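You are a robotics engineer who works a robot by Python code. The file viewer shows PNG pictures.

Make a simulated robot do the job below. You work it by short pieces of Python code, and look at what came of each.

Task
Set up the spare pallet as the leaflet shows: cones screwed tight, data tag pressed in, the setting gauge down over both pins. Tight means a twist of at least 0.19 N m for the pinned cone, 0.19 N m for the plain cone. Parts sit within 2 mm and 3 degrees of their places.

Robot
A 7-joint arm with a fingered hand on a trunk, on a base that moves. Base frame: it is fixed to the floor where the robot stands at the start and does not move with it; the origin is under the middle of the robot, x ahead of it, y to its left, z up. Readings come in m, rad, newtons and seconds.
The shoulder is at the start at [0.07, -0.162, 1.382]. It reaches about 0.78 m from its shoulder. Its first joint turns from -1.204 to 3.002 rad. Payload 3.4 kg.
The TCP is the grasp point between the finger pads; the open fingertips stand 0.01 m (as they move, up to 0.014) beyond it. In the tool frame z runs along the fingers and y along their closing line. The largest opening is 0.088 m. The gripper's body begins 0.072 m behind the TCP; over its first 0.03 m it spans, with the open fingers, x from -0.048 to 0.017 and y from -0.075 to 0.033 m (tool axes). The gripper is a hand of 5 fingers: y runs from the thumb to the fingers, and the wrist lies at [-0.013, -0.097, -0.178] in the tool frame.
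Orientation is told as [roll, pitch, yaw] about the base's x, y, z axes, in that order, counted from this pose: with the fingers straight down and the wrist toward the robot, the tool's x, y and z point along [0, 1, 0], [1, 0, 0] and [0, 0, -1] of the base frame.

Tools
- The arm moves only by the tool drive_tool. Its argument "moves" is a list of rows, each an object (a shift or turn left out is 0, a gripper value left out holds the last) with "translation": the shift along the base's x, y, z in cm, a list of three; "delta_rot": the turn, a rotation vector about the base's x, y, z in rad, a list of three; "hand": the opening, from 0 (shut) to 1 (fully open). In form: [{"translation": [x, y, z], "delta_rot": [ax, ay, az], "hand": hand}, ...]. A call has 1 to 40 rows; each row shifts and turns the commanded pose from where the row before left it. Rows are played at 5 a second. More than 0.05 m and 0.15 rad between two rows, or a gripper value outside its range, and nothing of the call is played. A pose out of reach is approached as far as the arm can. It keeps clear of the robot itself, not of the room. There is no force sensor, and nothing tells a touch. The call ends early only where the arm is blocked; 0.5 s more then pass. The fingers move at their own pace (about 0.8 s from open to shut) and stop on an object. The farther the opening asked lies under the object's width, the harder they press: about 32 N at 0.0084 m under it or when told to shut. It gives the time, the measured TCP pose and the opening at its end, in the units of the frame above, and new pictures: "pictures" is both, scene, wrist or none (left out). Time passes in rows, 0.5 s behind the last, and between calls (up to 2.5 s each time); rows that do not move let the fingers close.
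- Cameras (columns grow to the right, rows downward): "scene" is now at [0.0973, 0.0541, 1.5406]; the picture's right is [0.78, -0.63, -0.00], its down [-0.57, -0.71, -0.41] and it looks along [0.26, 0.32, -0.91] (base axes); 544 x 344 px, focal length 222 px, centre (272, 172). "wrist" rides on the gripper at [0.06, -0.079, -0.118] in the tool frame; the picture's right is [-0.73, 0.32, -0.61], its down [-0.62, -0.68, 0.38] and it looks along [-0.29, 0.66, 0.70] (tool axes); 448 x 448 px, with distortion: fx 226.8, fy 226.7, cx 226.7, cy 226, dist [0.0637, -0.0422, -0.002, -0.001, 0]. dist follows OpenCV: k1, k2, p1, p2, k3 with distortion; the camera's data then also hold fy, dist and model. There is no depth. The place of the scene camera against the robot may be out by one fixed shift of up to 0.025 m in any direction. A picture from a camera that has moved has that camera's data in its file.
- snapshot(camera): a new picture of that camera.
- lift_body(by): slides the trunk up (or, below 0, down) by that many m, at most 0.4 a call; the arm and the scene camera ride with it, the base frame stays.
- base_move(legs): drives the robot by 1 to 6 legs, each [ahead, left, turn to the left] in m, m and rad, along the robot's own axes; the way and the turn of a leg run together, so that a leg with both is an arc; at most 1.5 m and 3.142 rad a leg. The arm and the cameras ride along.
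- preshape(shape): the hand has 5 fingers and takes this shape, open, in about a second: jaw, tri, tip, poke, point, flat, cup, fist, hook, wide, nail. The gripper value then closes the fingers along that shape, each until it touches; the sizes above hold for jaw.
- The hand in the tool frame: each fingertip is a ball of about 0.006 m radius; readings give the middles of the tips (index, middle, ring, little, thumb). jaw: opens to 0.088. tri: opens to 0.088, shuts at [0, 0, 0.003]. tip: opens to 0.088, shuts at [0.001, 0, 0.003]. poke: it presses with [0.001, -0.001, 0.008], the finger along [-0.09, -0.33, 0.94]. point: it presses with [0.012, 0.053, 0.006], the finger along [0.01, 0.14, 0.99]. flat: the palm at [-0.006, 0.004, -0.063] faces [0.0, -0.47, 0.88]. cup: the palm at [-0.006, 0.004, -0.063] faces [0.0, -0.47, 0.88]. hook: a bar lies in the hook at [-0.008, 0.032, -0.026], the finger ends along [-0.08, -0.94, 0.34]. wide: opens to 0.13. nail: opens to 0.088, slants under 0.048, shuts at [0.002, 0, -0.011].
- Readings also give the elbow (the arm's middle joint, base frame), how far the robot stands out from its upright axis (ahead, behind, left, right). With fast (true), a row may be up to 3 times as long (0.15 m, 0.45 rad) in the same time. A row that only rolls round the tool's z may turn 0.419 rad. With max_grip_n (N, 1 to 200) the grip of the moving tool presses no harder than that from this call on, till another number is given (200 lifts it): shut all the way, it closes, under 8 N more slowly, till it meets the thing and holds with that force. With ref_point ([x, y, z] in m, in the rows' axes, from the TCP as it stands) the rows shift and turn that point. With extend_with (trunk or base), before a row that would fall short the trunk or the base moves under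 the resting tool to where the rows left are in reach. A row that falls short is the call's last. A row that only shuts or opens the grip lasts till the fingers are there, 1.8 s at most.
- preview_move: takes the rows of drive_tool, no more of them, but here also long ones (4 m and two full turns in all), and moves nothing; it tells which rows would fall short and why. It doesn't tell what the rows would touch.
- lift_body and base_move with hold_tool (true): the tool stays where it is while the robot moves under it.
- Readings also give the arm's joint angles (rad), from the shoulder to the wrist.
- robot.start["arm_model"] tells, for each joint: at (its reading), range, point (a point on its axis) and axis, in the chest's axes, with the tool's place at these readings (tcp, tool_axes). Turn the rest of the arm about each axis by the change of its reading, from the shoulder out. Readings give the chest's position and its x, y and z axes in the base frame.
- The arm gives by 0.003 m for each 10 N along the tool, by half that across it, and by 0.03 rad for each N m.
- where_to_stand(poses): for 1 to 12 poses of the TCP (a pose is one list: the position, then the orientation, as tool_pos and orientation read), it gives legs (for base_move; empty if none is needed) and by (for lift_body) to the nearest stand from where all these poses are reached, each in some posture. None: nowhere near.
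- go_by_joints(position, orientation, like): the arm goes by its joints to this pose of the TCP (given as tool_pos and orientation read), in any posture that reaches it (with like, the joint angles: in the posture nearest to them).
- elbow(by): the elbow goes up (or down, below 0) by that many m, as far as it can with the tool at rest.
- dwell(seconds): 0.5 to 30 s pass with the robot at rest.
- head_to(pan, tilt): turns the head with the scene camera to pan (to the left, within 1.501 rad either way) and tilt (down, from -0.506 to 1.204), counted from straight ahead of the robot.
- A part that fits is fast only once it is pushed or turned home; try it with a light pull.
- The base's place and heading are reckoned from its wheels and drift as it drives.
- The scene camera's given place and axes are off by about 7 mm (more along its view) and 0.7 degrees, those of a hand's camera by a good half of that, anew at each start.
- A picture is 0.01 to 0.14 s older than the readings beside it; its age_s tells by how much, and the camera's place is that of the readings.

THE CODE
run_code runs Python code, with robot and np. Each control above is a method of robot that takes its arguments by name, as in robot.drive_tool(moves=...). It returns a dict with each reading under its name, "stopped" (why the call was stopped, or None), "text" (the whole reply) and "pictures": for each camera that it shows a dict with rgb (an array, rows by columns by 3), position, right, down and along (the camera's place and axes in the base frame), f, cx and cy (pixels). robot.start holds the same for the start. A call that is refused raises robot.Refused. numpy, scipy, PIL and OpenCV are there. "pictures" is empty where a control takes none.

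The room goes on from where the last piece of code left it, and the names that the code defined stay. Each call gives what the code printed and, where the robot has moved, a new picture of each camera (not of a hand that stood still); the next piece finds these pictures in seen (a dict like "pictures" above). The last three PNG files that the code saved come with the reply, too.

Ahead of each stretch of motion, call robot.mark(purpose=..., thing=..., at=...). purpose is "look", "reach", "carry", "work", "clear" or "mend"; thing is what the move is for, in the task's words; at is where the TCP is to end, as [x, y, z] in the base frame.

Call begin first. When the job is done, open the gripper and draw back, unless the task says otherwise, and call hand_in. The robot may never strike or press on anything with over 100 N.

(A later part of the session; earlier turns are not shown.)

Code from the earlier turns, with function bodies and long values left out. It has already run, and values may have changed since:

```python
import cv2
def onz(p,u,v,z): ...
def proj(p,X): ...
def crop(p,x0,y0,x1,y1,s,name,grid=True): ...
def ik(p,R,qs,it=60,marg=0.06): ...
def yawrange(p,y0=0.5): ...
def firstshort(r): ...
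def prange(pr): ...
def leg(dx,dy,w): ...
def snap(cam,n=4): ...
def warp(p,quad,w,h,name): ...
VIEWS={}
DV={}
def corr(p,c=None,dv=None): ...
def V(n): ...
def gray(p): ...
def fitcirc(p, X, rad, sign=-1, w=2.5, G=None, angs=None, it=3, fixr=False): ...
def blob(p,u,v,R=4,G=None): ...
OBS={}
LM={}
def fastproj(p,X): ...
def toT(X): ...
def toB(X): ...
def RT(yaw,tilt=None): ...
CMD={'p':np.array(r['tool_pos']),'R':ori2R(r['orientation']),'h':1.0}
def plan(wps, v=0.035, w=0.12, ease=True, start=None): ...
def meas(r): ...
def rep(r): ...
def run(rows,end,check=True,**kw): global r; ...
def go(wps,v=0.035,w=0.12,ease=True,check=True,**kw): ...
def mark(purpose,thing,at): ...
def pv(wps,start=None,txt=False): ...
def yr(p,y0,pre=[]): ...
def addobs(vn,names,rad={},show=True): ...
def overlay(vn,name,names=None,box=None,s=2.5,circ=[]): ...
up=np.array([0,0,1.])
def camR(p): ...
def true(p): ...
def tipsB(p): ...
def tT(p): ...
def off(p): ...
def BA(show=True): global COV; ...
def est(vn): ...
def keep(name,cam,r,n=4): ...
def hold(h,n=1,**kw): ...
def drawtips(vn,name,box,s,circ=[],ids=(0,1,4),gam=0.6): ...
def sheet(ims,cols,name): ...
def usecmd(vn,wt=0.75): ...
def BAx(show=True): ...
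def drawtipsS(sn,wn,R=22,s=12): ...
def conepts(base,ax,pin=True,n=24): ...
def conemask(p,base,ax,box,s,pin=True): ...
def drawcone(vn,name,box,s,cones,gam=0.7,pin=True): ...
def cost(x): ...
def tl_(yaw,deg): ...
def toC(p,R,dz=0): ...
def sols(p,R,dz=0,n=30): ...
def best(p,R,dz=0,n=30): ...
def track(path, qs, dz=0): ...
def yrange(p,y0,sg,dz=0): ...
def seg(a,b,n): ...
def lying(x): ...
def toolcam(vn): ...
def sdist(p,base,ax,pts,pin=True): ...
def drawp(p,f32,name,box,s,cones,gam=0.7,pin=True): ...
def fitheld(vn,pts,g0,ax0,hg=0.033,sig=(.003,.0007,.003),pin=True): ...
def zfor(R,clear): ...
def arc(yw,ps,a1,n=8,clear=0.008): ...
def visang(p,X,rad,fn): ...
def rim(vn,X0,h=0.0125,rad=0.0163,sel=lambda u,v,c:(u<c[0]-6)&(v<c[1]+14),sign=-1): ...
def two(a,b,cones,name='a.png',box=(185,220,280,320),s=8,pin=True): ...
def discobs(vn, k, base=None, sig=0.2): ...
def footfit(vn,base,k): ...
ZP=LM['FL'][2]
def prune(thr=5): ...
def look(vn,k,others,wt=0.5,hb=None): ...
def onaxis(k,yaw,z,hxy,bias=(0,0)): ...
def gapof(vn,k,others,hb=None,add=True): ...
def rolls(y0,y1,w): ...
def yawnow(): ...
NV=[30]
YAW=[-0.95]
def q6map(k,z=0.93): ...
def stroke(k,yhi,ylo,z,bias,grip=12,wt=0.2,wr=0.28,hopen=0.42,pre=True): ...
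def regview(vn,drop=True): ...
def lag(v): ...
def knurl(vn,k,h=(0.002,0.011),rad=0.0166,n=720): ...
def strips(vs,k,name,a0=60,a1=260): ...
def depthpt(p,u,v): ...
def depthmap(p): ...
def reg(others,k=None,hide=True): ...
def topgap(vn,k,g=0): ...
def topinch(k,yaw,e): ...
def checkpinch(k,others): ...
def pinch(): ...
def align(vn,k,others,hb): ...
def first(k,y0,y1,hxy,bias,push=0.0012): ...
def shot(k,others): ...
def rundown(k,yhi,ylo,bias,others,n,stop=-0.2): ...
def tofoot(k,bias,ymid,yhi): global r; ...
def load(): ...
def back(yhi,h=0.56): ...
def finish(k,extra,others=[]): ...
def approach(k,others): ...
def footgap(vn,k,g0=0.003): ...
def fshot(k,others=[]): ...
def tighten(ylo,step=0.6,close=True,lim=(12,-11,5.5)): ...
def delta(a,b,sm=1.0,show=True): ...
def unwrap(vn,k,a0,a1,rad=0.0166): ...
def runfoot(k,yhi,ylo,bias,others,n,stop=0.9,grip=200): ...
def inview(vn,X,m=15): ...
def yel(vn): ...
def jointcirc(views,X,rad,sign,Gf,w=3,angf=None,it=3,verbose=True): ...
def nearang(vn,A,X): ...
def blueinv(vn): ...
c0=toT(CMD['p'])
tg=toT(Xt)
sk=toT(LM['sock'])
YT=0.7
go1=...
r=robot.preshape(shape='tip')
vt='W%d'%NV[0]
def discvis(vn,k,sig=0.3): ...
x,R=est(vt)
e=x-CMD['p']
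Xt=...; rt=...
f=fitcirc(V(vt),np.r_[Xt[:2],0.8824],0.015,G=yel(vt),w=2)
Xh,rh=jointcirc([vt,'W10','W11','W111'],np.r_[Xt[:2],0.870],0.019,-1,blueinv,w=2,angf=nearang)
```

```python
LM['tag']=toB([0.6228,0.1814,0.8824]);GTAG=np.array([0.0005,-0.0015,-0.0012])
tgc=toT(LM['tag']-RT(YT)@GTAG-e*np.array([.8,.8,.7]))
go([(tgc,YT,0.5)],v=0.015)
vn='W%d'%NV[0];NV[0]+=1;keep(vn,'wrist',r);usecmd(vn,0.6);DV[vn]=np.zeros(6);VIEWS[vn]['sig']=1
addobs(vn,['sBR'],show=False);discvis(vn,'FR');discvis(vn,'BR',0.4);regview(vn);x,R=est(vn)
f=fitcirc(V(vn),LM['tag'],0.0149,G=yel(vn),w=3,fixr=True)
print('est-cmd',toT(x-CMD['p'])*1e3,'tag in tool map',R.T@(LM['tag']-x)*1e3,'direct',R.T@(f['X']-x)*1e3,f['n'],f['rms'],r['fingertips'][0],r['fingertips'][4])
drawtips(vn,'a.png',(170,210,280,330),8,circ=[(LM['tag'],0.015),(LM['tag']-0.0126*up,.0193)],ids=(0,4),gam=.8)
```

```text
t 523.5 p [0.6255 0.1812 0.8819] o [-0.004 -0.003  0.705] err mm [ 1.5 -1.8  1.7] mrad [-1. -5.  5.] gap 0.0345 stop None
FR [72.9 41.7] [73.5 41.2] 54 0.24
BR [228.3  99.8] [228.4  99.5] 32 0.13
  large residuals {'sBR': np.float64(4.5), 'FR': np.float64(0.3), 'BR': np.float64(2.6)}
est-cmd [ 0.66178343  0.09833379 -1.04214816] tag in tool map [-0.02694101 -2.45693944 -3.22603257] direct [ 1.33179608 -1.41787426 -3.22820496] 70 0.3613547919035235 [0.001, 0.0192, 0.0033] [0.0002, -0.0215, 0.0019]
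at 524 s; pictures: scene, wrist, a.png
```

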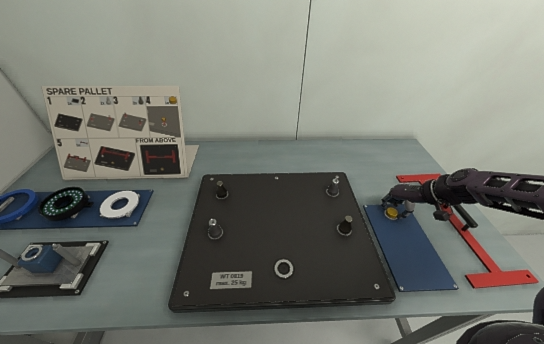

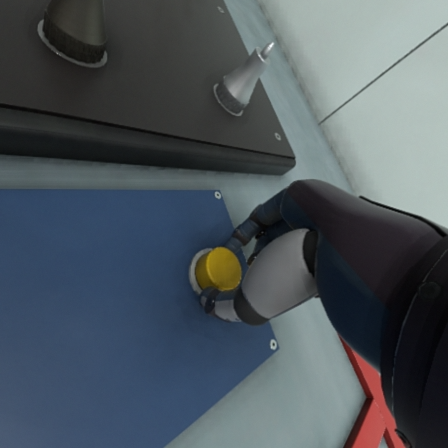

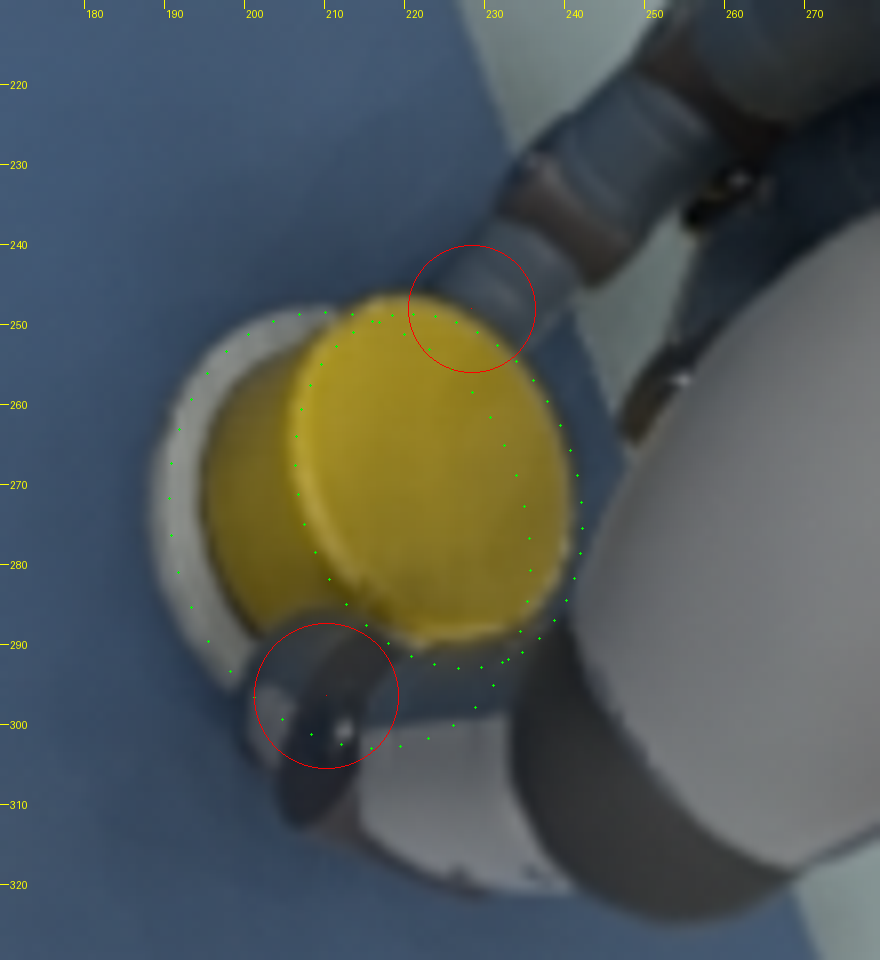

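```python
print(r['text'][:900])
s=robot.snapshot(camera='wrist');print(s['text'][:900])
# add the mat's back-right screw as a landmark
p=V(vt);b=blob(p,235.5,342.5,R=7);print(b)
LM['tBR']=onz(p,*b,0.8677) if 'onz' in globals() else None
print(toT(LM['tBR']))
```

```text
time_s: 523.5
tool_pos: [0.5182, 0.3944, 0.8819]
orientation: [-0.004, -0.003, 1.074]
finger_gap: 0.0345
shape: tip
fingertips: [[0.001, 0.0192, 0.0033], [-0.0065, -0.0034, -0.0413], [-0.0211, -0.0065, -0.0479], [-0.0308, -0.0068, -0.0532], [0.0002, -0.0215, 0.0019]]
joint angles: [1.009, 1.585, -1.7, 1.316, 2.618, -0.524, -1.328]
elbow: [0.2758, 0.2482, 1.2197]
joints allow a turn about the tool's z of: [0.175, -0.873]
trunk travel left (down, up): [-0.719, 0.221]
robot x, y, heading: [-0.1062, 0.5345, 0.746]
stands out: [0.405, 0.261, 0.261, 0.624]
chest position: [-0.1055, 0.5325, 1.2312]
chest axes: [[0.7356, 0.6775, 0.0], [-0.6775, 0.7356, 0.0028], [0.0019, -0.0021, 1.0]]
head pan, tilt: [-0.419, 0.749]
taken
[234.79697981 342.75419698]
[0.65525215 0.11727286 0.8677    ]
at 524 s; pictures: none, as the robot has not moved
```

```python
vg=vn
def tagobs(vn,X=None,sig=0.2):
    f=fitcirc(V(vn),LM['tag'] if X is None else X,0.0149,G=yel(vn),w=3,fixr=True);f=fitcirc(V(vn),f['X'],0.0149,G=yel(vn),w=2,fixr=True);OBS[vn,'tag']=(f['uv'],sig);return f
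for rep_ in range(2):
    addobs(vg,['tBL','tBR'],show=True);discvis(vg,'FR');discvis(vg,'BR',0.4);tagobs(vg);regview(vg);x,R=est(vg)
print('est-cmd',toT(x-CMD['p'])*1e3,'tag in tool map',R.T@(LM['tag']-x)*1e3,lag(vg))
drawtips(vg,'a.png',(170,210,280,330),8,circ=[(LM['tag'],0.015),(LM['tag']-0.0126*up,.0193)],ids=(0,4),gam=.8)
sheet([drawp(toolcam(v),VIEWS[v]['f32'],'b.png',(185,215,275,330),6,[],gam=.6) for v in('W93',vg)],2,'b.png');print(VIEWS['W93']['tips'][[0,4]],VIEWS['W70']['tips'][[0,4]])
```

```text
W113 tBL [219.2 194.9] -> [221.37 193.83]
W113 tBR [274.5 345.6] -> [277.14 344.51]
FR [73.5 41.1] [73.6 41.1] 54 0.26
BR [229.4  99. ] [228.6  99.3] 32 0.24
  large residuals {'tBL': np.float64(5.8), 'tBR': np.float64(7.1), 'FR': np.float64(0.7), 'BR': np.float64(1.0), 'tag': np.float64(1.7)}
W113 tBL [218.5 193.9] -> [221.18 193.74]
W113 tBR [273.6 343.5] -> [277.64 344.51]
FR [73.8 40.9] [73.5 41.3] 54 0.25
BR [228.6  98.9] [228.4  99.5] 31 0.12
  large residuals {'tBL': np.float64(5.5), 'tBR': np.float64(7.9), 'FR': np.float64(0.8), 'BR': np.float64(1.2), 'tag': np.float64(1.9)}
est-cmd [ 0.23554431 -1.44821634 -0.54289278] tag in tool map [ 0.88563028 -1.11954292 -2.73299498] [ 2.9 -1.6  1.8]
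[[ 0.0003  0.0216  0.003 ]
 [ 0.0004 -0.0238  0.0033]] [[-0.0005  0.0205  0.0035]
 [ 0.     -0.0212  0.0026]]
at 524 s; pictures: a.png, b.png
```

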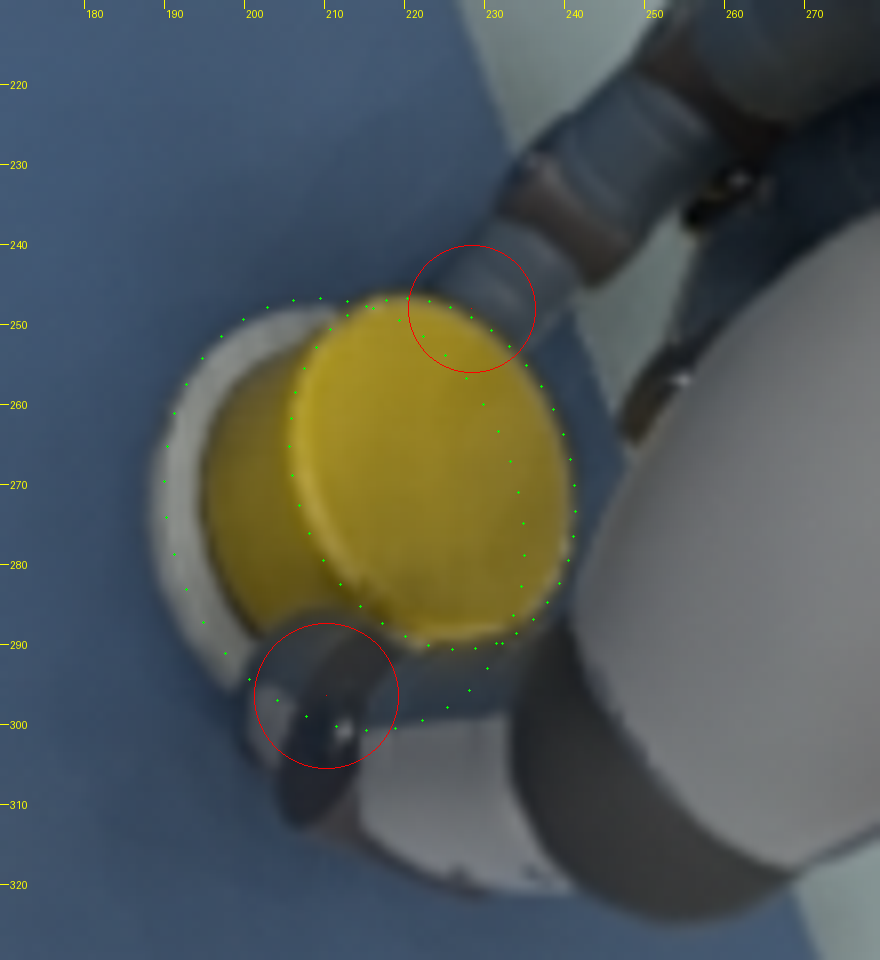

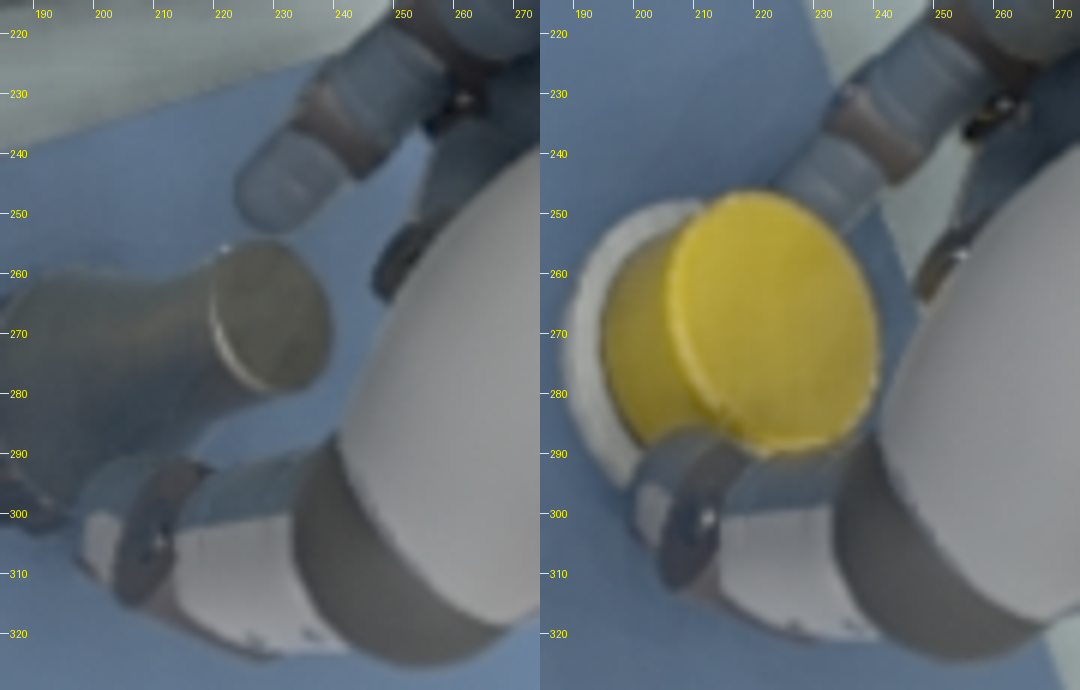

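```python
run([{'hand':0.0}],{'h':0.0},check=False,max_grip_n=10);print([r['fingertips'][i] for i in(0,4)])
c0=toT(CMD['p']);mark('carry','data tag',toT(LM['sock'])+[0,0,0.012])
go([(c0+[0,0,0.02],YT,None)],v=0.007);print([r['fingertips'][i] for i in(0,4)])
vl='W%d'%NV[0];NV[0]+=1;keep(vl,'wrist',r);usecmd(vl,0.6);DV[vl]=np.zeros(6);VIEWS[vl]['sig']=1
p=toolcam(vl);f=fitcirc(p,np.array([0.0009,-0.0011,-0.002]),0.0149,G=yel(vl),w=3);print(f)
drawp(p,VIEWS[vl]['f32'],'a.png',(170,220,270,320),9,[],gam=.8)
```

```text
t 525.2 p [0.6252 0.1812 0.8819] o [-0.004 -0.001  0.705] err mm [ 1.2 -1.7  1.7] mrad [-2. -3.  5.] gap 0.0246 stop None
[[-0.0003, 0.0182, 0.0028], [0.0, -0.0191, 0.0018]]
t 526.5 p [0.6248 0.1807 0.9   ] o [-0.004 -0.001  0.705] err mm [ 0.8 -2.2 -0.2] mrad [-2. -3.  5.] gap 0.0238 stop None
[[-0.0003, 0.0182, 0.0028], [0.0, -0.0191, 0.0018]]
{'X': array([ 0.00109964, -0.00032147, -0.002     ]), 'r': np.float64(0.014508969476315999), 'uv': array([224.01186857, 267.03780902]), 'rms': 0.12436520031091514, 'n': 44}
at 526 s; pictures: scene, wrist, a.png
```

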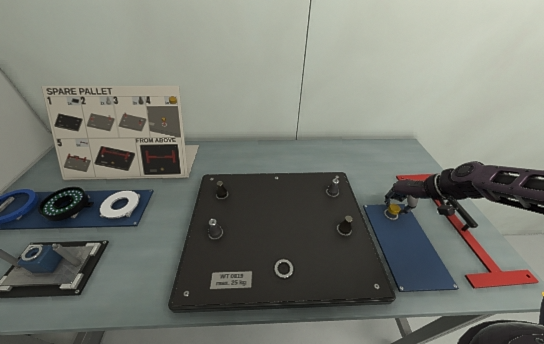

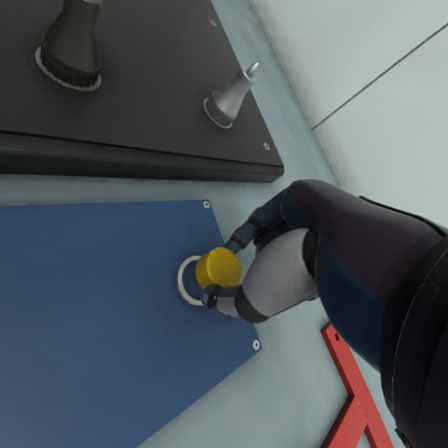

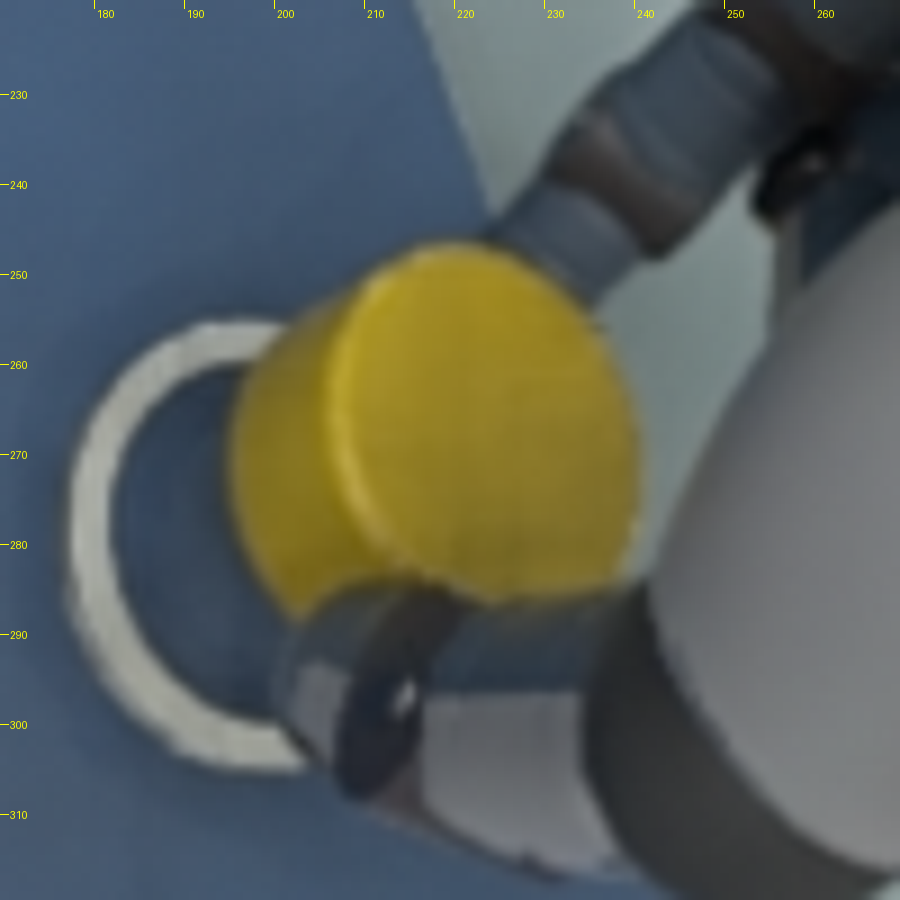

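```python
def screwobs(vn,k,rad=0.0036,sig=0.25):
    p=V(vn);f=fitcirc(p,LM[k],rad,w=2,G=blueinv(vn));f=fitcirc(p,f['X'],f['r'],w=1.5,G=blueinv(vn));OBS[vn,k]=(f['uv'],sig);print(vn,k,proj(p,LM[k])[0].round(1),f['uv'].round(2),round(f['r'],4),f['n'],round(f['rms'],2))
LM['hold']=toB([0.6228,0.1814,0.869])
def holdobs(vn,sig=0.15,lo=0.0):
    p=V(vn);A=np.linspace(0,2*np.pi,72,endpoint=False);c=p['position']-LM['hold'];a=np.arctan2(c[1],c[0])
    U=proj(p,LM['hold']+0.0192*np.stack([np.cos(A),np.sin(A),0*A],1));f32=VIEWS[vn]['f32']
    Ui=proj(p,LM['hold']+0.0172*np.stack([np.cos(A),np.sin(A),0*A],1)).round().astype(int);col=f32[Ui[:,1],Ui[:,0]]
    ok=(np.abs(col[:,0]-col[:,2])<25)&(col[:,0]>85)
    f=fitcirc(p,LM['hold'],0.0192,w=2.5,G=blueinv(vn),angs=A[ok],fixr=True);OBS[vn,'hold']=(f['uv'],sig);print(vn,'hold',proj(p,LM['hold'])[0].round(1),f['uv'].round(2),f['n'],round(f['rms'],2))
for v_ in(vt,vg,vl):
    screwobs(v_,'tBL');discvis(v_,'FR');discvis(v_,'BR',0.4);holdobs(v_,0.3)
    if v_!=vt:screwobs(v_,'tBR')
    else:OBS[vt,'tBR']=(np.array([234.8,342.75]),0.6)
    if v_!=vl:tagobs(v_)
addobs(vl,['sBM'],show=False)
for v_ in('W10','W11'):tagobs(v_,sig=0.4)
del OBS['W11','tag']
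BA(False)
for v_ in(vt,vg,vl):
    x,R=est(v_);print(v_,'est-cmd',(toT(x-VIEWS[v_]['cmd'])*1e3).round(1),'tag in tool',(R.T@(LM['tag']-x)*1e3).round(1),lag(v_))
print(toT(LM['tag']),toT(LM['hold']),toT(LM['tBR']))
c0=toT(CMD['p']);sk=toT(LM['sock'])
for ys in(1.7,2.0,2.3):
    print(ys,pv([(c0+[-0.004,0.012,0.04],YT+.05),([0.58,0.3,0.968],1.2),([0.51,0.44,0.96],ys-0.3),(sk+[0,0,0.035],ys),(sk+[0,0,0.008],ys)],txt=True))
```

```text
W112 tBL [192.8 214.2] [191.98 214.11] 0.0035 72 0.11
FR [65.8 95.4] [65.8 95.4] 54 0.25
BR [205.1 128.7] [204.8 128.7] 31 0.12
W112 hold [183.2 284. ] [183.53 283.84] 42 0.13
W113 tBL [218.4 193.9] [217.29 194.8 ] 0.0034 72 0.1
FR [73.8 41.1] [73.5 41.4] 54 0.25
BR [228.5  99. ] [228.4  99.5] 31 0.13
W113 hold [213.4 272.8] [212.49 274.64] 23 0.26
W113 tBR [273.7 343.4] [272.88 344.21] 0.0034 72 0.12
W114 tBL [206.7 204.3] [205.9  204.14] 0.0035 72 0.12
FR [70.  67.3] [69.6 66.6] 54 0.13
BR [218.2 113.3] [218.1 112.7] 32 0.13
W114 hold [199.1 279.4] [199.88 279.08] 36 0.11
W114 tBR [255.1 344.5] [255.79 344.35] 0.0036 72 0.12
cost 195.9 dof 429 wrist [ 0.4 -0.9 -5.1 -4.1 -3.9  4.8] +- [0.2 0.2 0.4 0.9 0.9 0.8]
W112 est-cmd [ 0.7 -0.9  1.7] tag in tool [ 2.2  0.  42.3] [-3.7 -5.   3.5]
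W113 est-cmd [ 0.6 -0.9  0.2] tag in tool [ 1.3 -1.6 -3.3] [-2.  -4.3  2.4]
W114 est-cmd [ 0.4 -0.9 -1. ] tag in tool [ 1.3 -1.4 15.5] [-5.  -2.5  3. ]
[0.62252517 0.18203152 0.8837445 ] [0.62764049 0.18153091 0.86239368] [0.65618442 0.11705936 0.86733032]
1.7 (None, 'every row is in reach\nfingertips at the last pose, as now bent (base frame): [[0.241, 0.666, 0.9], [0.257, 0.652, 0.952], [0.27, 0.656, 0.958], [0.279, 0.661, 0.963], [0.259, 0.634, 0.901]]')
2.0 (None, 'every row is in reach\nfingertips at the last pose, as now bent (base frame): [[0.237, 0.663, 0.9], [0.256, 0.654, 0.952], [0.268, 0.662, 0.958], [0.275, 0.669, 0.963], [0.263, 0.637, 0.901]]')
2.3 (None, 'every row is in reach\nfingertips at the last pose, as now bent (base frame): [[0.234, 0.659, 0.9], [0.255, 0.656, 0.952], [0.264, 0.667, 0.958], [0.268, 0.676, 0.963], [0.267, 0.642, 0.901]]')
at 526 s; pictures: scene, wrist
```

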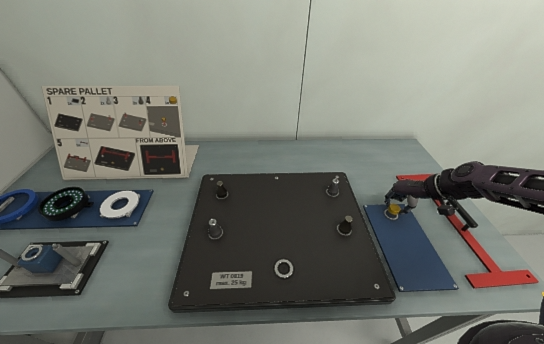

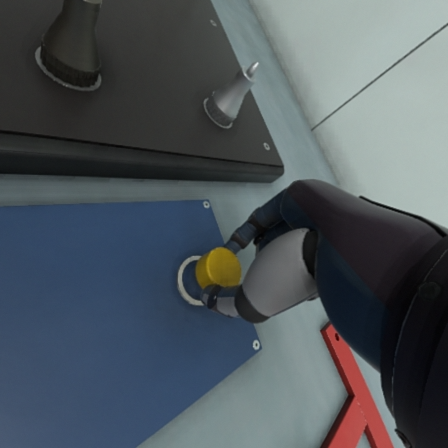

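```python
for v_ in(vt,vg,vl):OBS.pop((v_,'hold'),None)
del LM['hold']
BA(False)
for v_ in(vt,vg,vl):
    x,R=est(v_);print(v_,'est-cmd',(toT(x-VIEWS[v_]['cmd'])*1e3).round(1),'tag in tool',(R.T@(LM['tag']-x)*1e3).round(1),lag(v_))
print(toT(LM['tag']))
def yellowness(vn):
    f=VIEWS[vn]['f32'];return (f[...,0]+f[...,1])/2
for z in(0.8815,0.8825,0.8835):
    print(z,[round(fitcirc(V(v_),onz(V(v_),*OBS[v_,'tag'][0],z),0.0149,G=yel(v_),w=2)['r']*1e3,2) for v_ in(vt,vg,'W10')])
# tag in the hand: top and bottom rims
p=toolcam(vl)
for z in(-0.001,-0.002,-0.003):
    f=fitcirc(p,np.array([0.001,-0.001,z]),0.0148,G=yel(vl),w=2,fixr=True);print(z,(f['X']*1e3).round(2),f['rms'],f['n'])
T0=fitcirc(p,np.array([0.001,-0.001,-0.0025]),0.0148,G=yel(vl),w=2,fixr=True)['X']
p2=dict(p);p2['rgb']=VIEWS[vl]['rgb']
overlay(p2,'a.png',names=[],box=(180,230,260,310),s=11,circ=[(T0,.0148),(T0+[0,0,0.013],.0148),(T0+[0,0,0.015],.0148)])
```

```text
cost 187.9 dof 425 wrist [ 0.4 -0.9 -5.1 -4.1 -3.9  4.8] +- [0.2 0.2 0.4 0.9 0.9 0.8]
W112 est-cmd [ 0.7 -0.8  1.5] tag in tool [ 2.1 -0.2 42.2] [-3.6 -5.1  3.3]
W113 est-cmd [ 0.5 -1.   0.2] tag in tool [ 1.4 -1.5 -3.3] [-1.8 -4.2  2.5]
W114 est-cmd [ 0.4 -0.9 -0.9] tag in tool [ 1.3 -1.5 15.6] [-5.2 -2.5  3.2]
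[0.62246105 0.18197907 0.88376502]
0.8815 [np.float64(14.98), np.float64(14.92), np.float64(14.86)]
0.8825 [np.float64(14.9), np.float64(14.8), np.float64(14.8)]
0.8835 [np.float64(14.81), np.float64(14.67), np.float64(14.74)]
-0.001 [ 0.42  0.3  -1.  ] 0.13084935523604554 45
-0.002 [ 0.78 -0.43 -2.  ] 0.13641572501471816 43
-0.003 [ 1.13 -1.14 -3.  ] 0.16512163126270044 42
at 526 s; pictures: a.png
```

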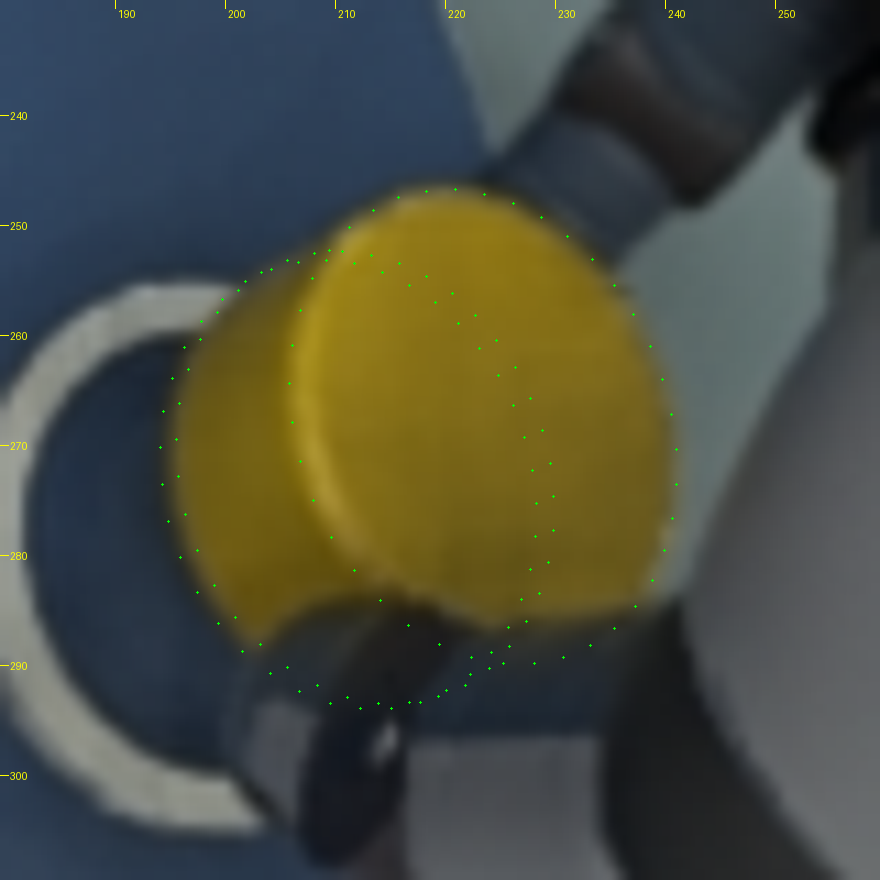

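```python
TT=np.array([0.0008,-0.00045,-0.002]);TB=TT+[0,0,0.0145];YS=2.0
c0=toT(CMD['p']);hv=toT(LM['sock']+0.009*up-RT(YS)@TB);print(hv)
mark('carry','data tag',hv-[0,0,0.013])
res=go([(c0+[-0.004,0.012,0.04],YT+.05,None),([0.585,0.285,0.968],1.15,None),([0.515,0.43,0.962],YS-0.35,None),(hv+[0.004,-0.01,0.018],YS-0.03,None),(hv,YS,None)],v=0.028,w=0.11)
if res:
    YAW[0]=YS
    vh='W%d'%NV[0];NV[0]+=1;keep(vh,'wrist',r);usecmd(vh,0.5);DV[vh]=np.zeros(6);VIEWS[vh]['sig']=1
    print(r['fingertips'][0],r['fingertips'][4],r['joint angles'],r['elbow'])
    overlay(vh,'a.png',s=2,names=['sFL','sFR','FL','sock','sBL','BL'],circ=[(LM['sock'],.0212)])
```

```text
[0.46671713 0.51917918 0.91529485]
t 530.5 p [0.4669 0.5173 0.9173] o [ 2.000e-03 -2.000e-03  2.001e+00] err mm [ 0.2 -1.9  2. ] mrad [1. 3. 1.] gap 0.0238 stop None
[-0.0003, 0.0182, 0.0028] [0.001, -0.0185, 0.0012] [1.075, 1.203, -1.515, 2.117, 1.717, -0.857, -0.922] [0.3329, 0.3407, 1.1718]
at 531 s; pictures: scene, wrist, a.png
```

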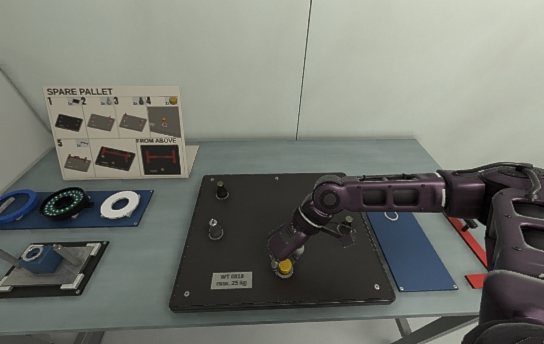

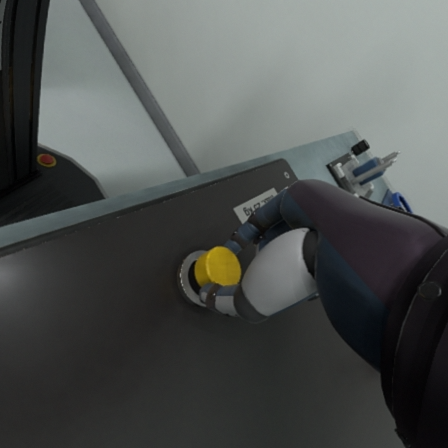

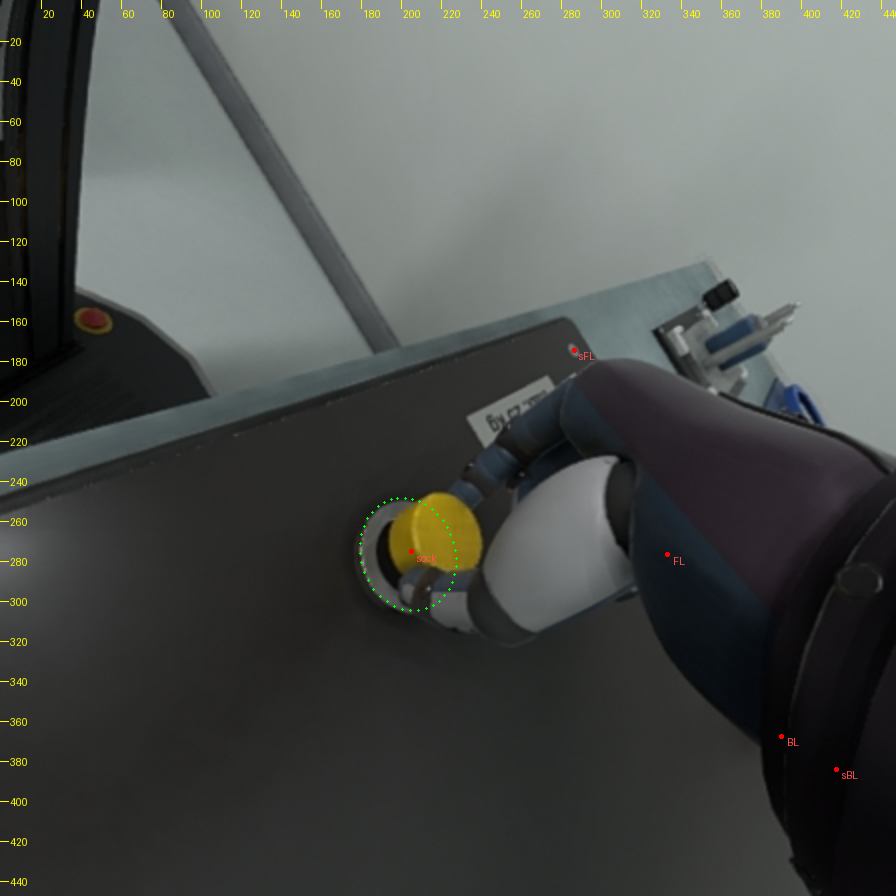

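```python
def ringang(vn,rad,TT,margin=2.0):
    # angles of the socket ring not hidden by tag or thumb
    p=V(vn);pt=toolcam(vn);A=np.linspace(0,2*np.pi,144,endpoint=False);cs=np.stack([np.cos(A),np.sin(A),0*A],1)
    U=proj(p,LM['sock']+rad*cs)
    H=cv2.convexHull(np.vstack([proj(pt,TT+0.015*cs),proj(pt,TT+[0,0,0.0145]+0.015*cs)]).astype(np.float32))
    ok=np.array([cv2.pointPolygonTest(H,(float(a),float(b)),True)<-margin for a,b in U])
    ok&=(U[:,0]<207)&~((U[:,0]>196)&(U[:,1]>280))
    return A[ok]
def sockobs(vn,TT,inner=True):
    p=V(vn);fo=fitcirc(p,LM['sock'],0.0212,w=3,fixr=True,angs=ringang(vn,0.0212,TT));uv=fo['uv']
    s='outer %s n %d rms %.2f'%(fo['uv'].round(2),fo['n'],fo['rms'])
    A=ringang(vn,0.015,TT)
    if inner and len(A)>15:
        fi=fitcirc(p,fo['X'],0.015,sign=1,w=2,fixr=True,angs=A);s+=' inner %s n %d'%(fi['uv'].round(2),fi['n'])
    print(vn,'pred',proj(p,LM['sock'])[0].round(2),s);OBS[vn,'sock']=(uv,0.25)
pt=toolcam(vh);f=fitcirc(pt,TT,0.0148,G=yel(vh),w=2,fixr=True);print('tag top in tool',(f['X']*1e3).round(2),f['n'],f['rms']);TT2=f['X']
for v_ in('W95','W96','W98'):
    ff=fitcirc(V(v_),LM['sock'],0.0212,w=2,fixr=True)
    if v_=='W95':OBS[v_,'sock']=(ff['uv'],0.2)
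sockobs(vh,TT2);addobs(vh,['sFL']);BA(False);x,R=est(vh)
print('sock',toT(LM['sock']),'est-cmd',toT(x-CMD['p'])*1e3,lag(vh));d=toT(x+R@(TT2+[0,0,0.0145])-LM['sock']);print('tag bottom - sock',d*1e3)
drawtips(vh,'a.png',(165,230,255,320),10,circ=[(LM['sock'],.0212),(LM['sock'],.015),(x+R@TT2,.0148),(x+R@(TT2+[0,0,.014]),.0148),(np.r_[LM['sock'][:2],ZP],.0212)],ids=(0,4),gam=.6)
```

```text
tag top in tool [ 1.45 -0.22 -2.  ] 56 0.12267431411907614
W115 pred [205.32 275.3 ] outer [205.63 276.63] n 64 rms 0.13 inner [205.43 276.6 ] n 43
W115 sFL [286.6 174.5] -> [286.25 174.61]
cost 191.4 dof 431 wrist [ 0.3 -0.9 -5.1 -4.2 -3.6  4.9] +- [0.2 0.2 0.4 0.9 0.9 0.8]
sock [0.46644171 0.51841599 0.89328531] est-cmd [-0.45802847 -0.39958599  0.95295839] [-0.1  1.8  0.8]
tag bottom - sock [-1.42848224 -0.44536323 10.46482876]
at 531 s; pictures: a.png
```

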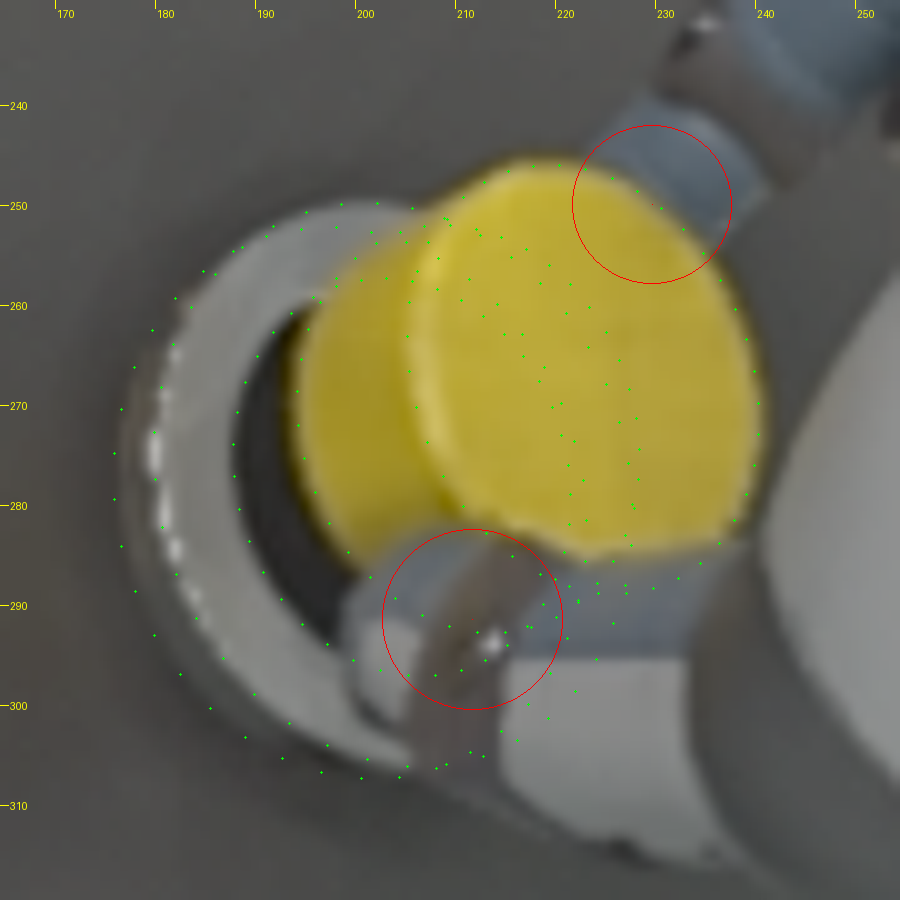

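```python
c0=toT(CMD['p']);tg=c0-[d[0],d[1],d[2]-0.0015]
go([(tg+[0,0,0.004],YS,None),(tg,YS,None)],v=0.003)
def tagshot():
    vn='W%d'%NV[0];NV[0]+=1;keep(vn,'wrist',r);usecmd(vn,0.5);DV[vn]=np.zeros(6);VIEWS[vn]['sig']=1
    pt=toolcam(vn);f=fitcirc(pt,TT2,0.0148,G=yel(vn),w=2,fixr=True);T=f['X'];print('tag top in tool',(T*1e3).round(2),f['n'],round(f['rms'],2),r['fingertips'][0],r['fingertips'][4])
    sockobs(vn,T);addobs(vn,['sFL'],show=False);regview(vn);x,R=est(vn)
    d=toT(x+R@(T+[0,0,0.0145])-LM['sock']);print('est-cmd',(toT(x-CMD['p'])*1e3).round(1),lag(vn),'tag bottom - sock',(d*1e3).round(2))
    drawtips(vn,'a.png',(165,225,255,315),10,circ=[(LM['sock'],.0212),(LM['sock'],.015),(x+R@T,.0148)],ids=(0,4),gam=.6)
    return vn,T,d
v,TT2,d=tagshot()
```

```text
t 531.9 p [0.469  0.5167 0.9075] o [-0.000e+00 -2.000e-03  2.001e+00] err mm [ 0.9 -2.9  1.2] mrad [2. 1. 1.] gap 0.0237 stop None
tag top in tool [ 1.   -0.14 -2.  ] 58 0.12 [-0.0003, 0.0182, 0.0028] [-0.0002, -0.019, 0.0027]
W116 pred [210.94 270.87] outer [211.28 271.08] n 55 rms 0.12
est-cmd [ 0.2 -0.4 -0.5] [ 0.7  0.1 -0.6] tag bottom - sock [1.09 0.27 0.02]
at 532 s; pictures: scene, wrist, a.png
```

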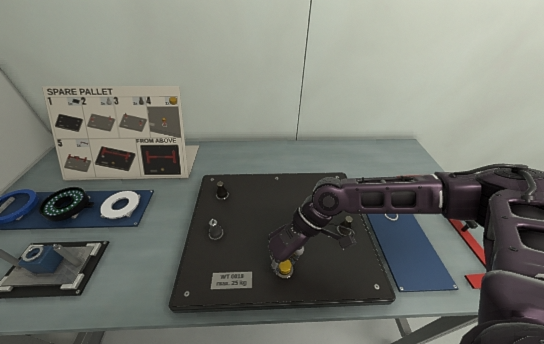

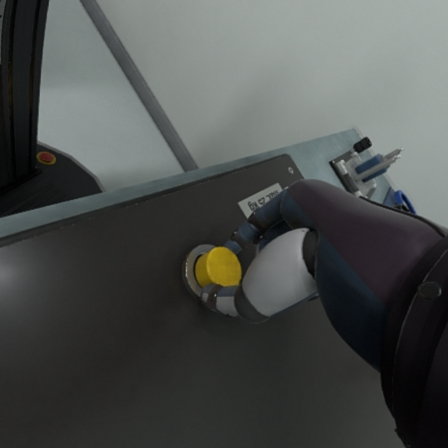

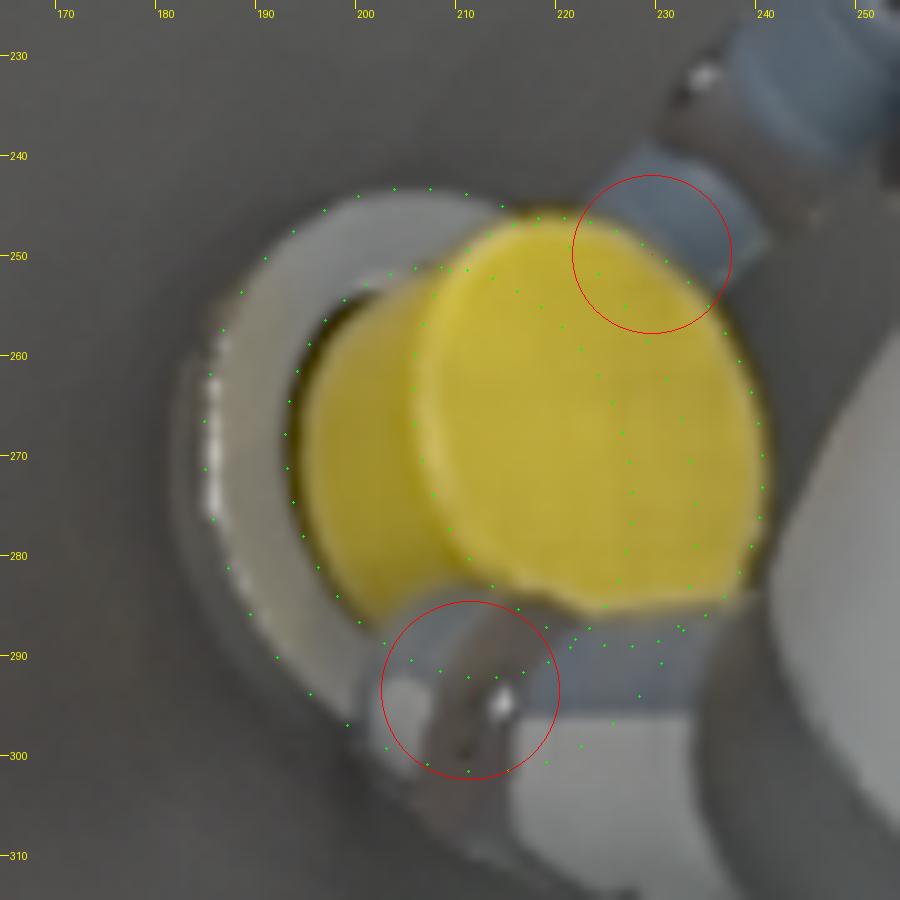

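```python
c0=toT(CMD['p']);print(c0)
go([(c0+[-0.0006,0.0002,-0.001],YS,None),(c0+[-0.0006,0.0002,-0.0042],YS,None)],v=0.0012)
v,TT2,d=tagshot()
```

```text
[0.46814561 0.51962455 0.90633002]
t 533.1 p [0.4683 0.5186 0.9044] o [-0.000e+00 -2.000e-03  2.001e+00] err mm [ 0.8 -1.3  2.3] mrad [2. 1. 1.] gap 0.0237 stop None
tag top in tool [ 1.01 -0.14 -2.  ] 57 0.1 [-0.0003, 0.0182, 0.0028] [-0.0002, -0.019, 0.0027]
W117 pred [213.7  270.79] outer [214.02 271.55] n 49 rms 0.13
est-cmd [ 0.  1. -1.] [-0.2 -2.4  0.5] tag bottom - sock [ 0.31  1.85 -4.63]
at 533 s; pictures: scene, wrist, a.png
```

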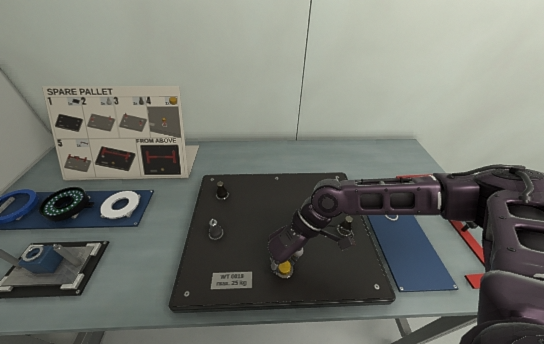

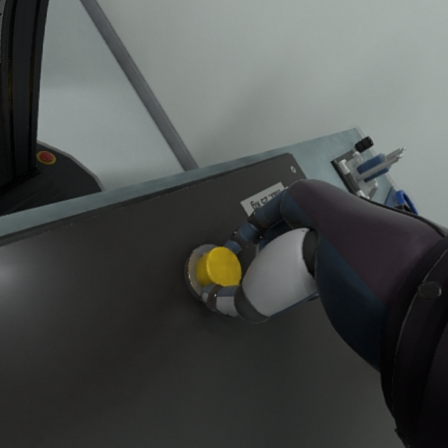

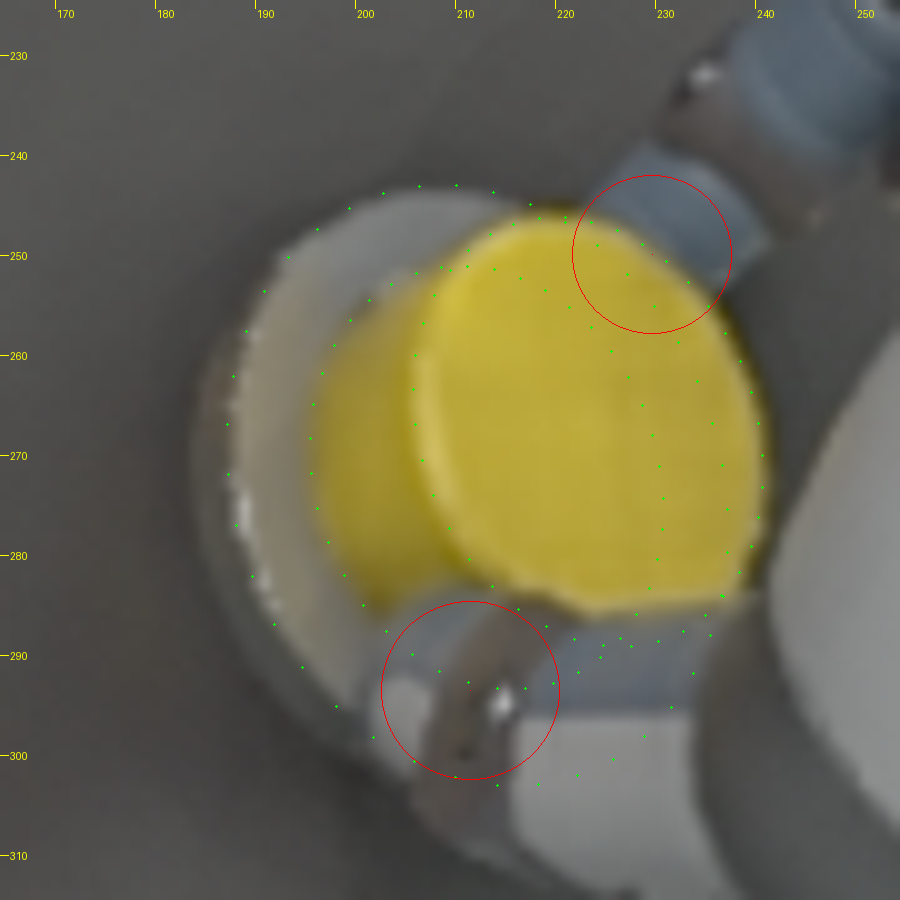

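```python
c0=toT(CMD['p']);sk=toT(LM['sock'])
PK=np.array([0.001,-0.001,0.008])
hv=toT(np.r_[LM['sock'][:2],0.92]-RT(YS)@PK);print(hv)
mark('work','data tag',np.r_[hv[:2],0.9095])
hold(0.55)
go([(c0+[0,0,0.012],YS,0.6),(hv,YS,0.7)],v=0.012)
r=robot.preshape(shape='poke');CMD['h']=1.0;print(r['fingertips'],r['finger_gap'])
def topshot():
    vn='W%d'%NV[0];NV[0]+=1;keep(vn,'wrist',r);usecmd(vn,0.5);DV[vn]=np.zeros(6);VIEWS[vn]['sig']=1
    return vn
vp=topshot()
drawtips(vp,'a.png',(160,225,260,325),9,circ=[(LM['sock'],.0212),(LM['sock'],.015),(np.r_[LM['sock'][:2],0.9057],.0148)],ids=(0,1,4),gam=.6)
```

```text
[0.46693486 0.51974143 0.928     ]
t 534.6 p [0.4682 0.5185 0.9041] o [-0.000e+00 -2.000e-03  2.001e+00] err mm [ 0.7 -1.3  2. ] mrad [2. 1. 1.] gap 0.0485 stop None
t 535.9 p [0.4671 0.5169 0.9301] o [-0.000e+00 -2.000e-03  2.001e+00] err mm [ 0.1 -2.8  2.1] mrad [2. 1. 1.] gap 0.0627 stop None
[[0.0015, 0.0064, 0.0041], [-0.0072, -0.0017, -0.0348], [-0.0208, -0.0059, -0.043], [-0.0327, -0.0076, -0.0481], [0.0091, 0.0012, -0.0323]] 0.0
at 537 s; pictures: scene, wrist, a.png
```

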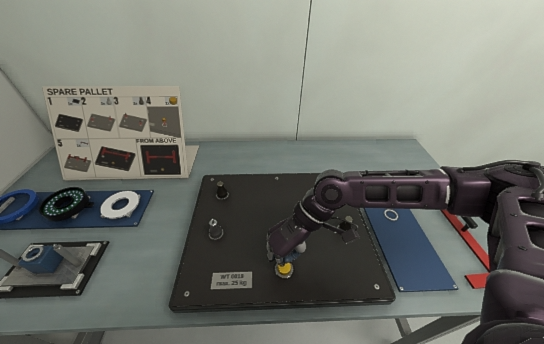

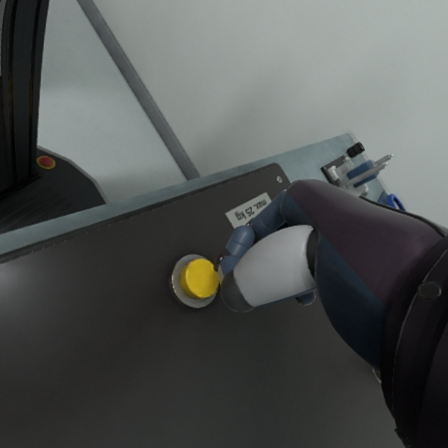

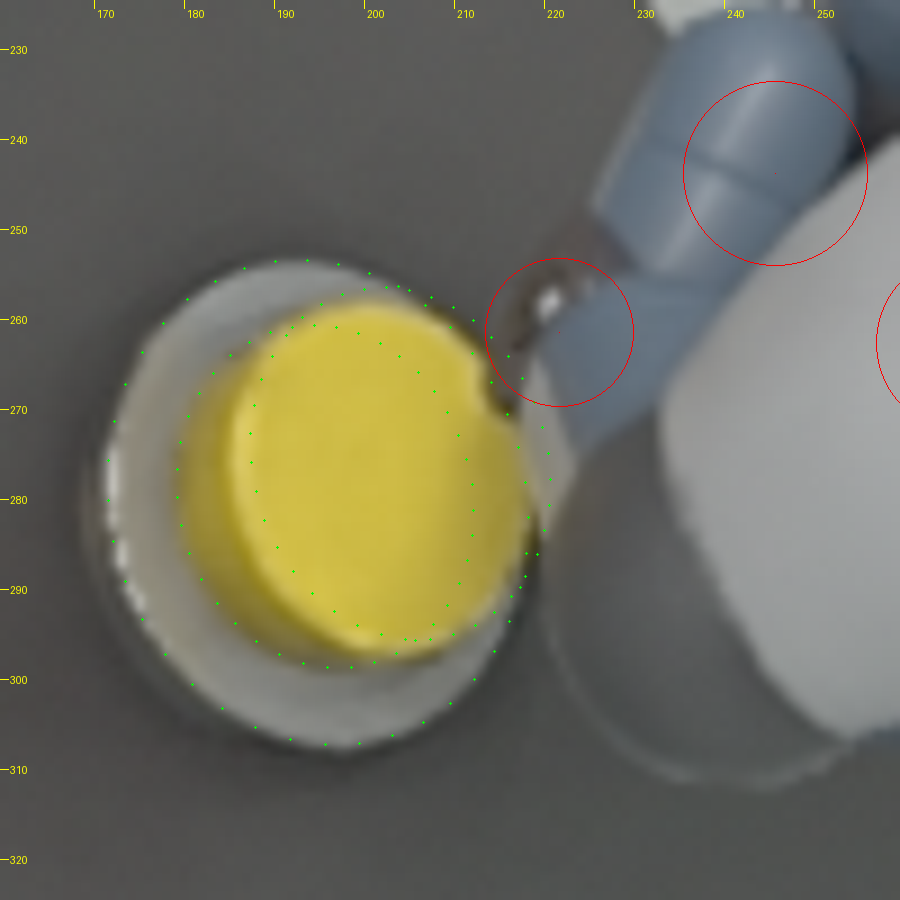

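```python
def tagheight(vn,z0=0.9025):
    p=V(vn);A=np.linspace(0,2*np.pi,144,endpoint=False);cs=np.stack([np.cos(A),np.sin(A),0*A],1)
    for it in range(2):
        p=V(vn);U=proj(p,LM['sock']+0.0212*cs);c=proj(p,LM['sock'])[0]
        fo=fitcirc(p,LM['sock'],0.0212,w=2.5,fixr=True,angs=A[U[:,0]<c[0]+4]);OBS[vn,'sock']=(fo['uv'],0.1)
        if inview(vn,LM['sFL'])[0]:addobs(vn,['sFL'],show=False)
        regview(vn)
    p=V(vn);fo=fitcirc(p,LM['sock'],0.0212,w=2,fixr=True,angs=A[U[:,0]<c[0]+4]);X=np.r_[fo['X'][:2],z0]
    U=proj(p,X+0.0148*cs);c=proj(p,X)[0];f=fitcirc(p,X,0.0148,G=yel(vn),w=3,fixr=True,angs=A[U[:,0]<c[0]+6])
    zs=np.arange(0.895,0.91,0.00002);dd=np.linalg.norm(proj(p,np.c_[np.tile(fo['X'][:2],(len(zs),1)),zs])-f['uv'],axis=1);z=zs[dd.argmin()]
    x,R=est(vn);print(vn,'tag top z',round(z,4),'proud mm',round((z-LM['sock'][2])*1e3,2),'miss px',dd.min().round(2),f['n'],round(f['rms'],2),'est-cmd',(toT(x-VIEWS[vn]['cmd'])*1e3).round(1))
    drawtips(vn,'a.png',(160,225,260,325),9,circ=[(LM['sock'],.0212),(np.r_[LM['sock'][:2],z],.0148)],ids=(0,),gam=.6);return z
z0=tagheight(vp);tagheight('W117',0.9057)
crop(V('W73'),275,215,345,260,12,'b.png')
z0=tagheight(vp)
```

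```text
W118 tag top z 0.9021 proud mm 8.85 miss px 0.29 89 0.11 est-cmd [ 0.2 -1.   0.6]
  large residuals {'sock': np.float64(0.3), 'sFL': np.float64(17.2)}
W117 tag top z 0.904 proud mm 10.75 miss px 0.05 58 0.37 est-cmd [ 0.2  6.6 -9.2]
W118 tag top z 0.9021 proud mm 8.85 miss px 0.29 89 0.11 est-cmd [ 0.2 -1.   0.6]
at 537 s; pictures: b.png, a.png
```

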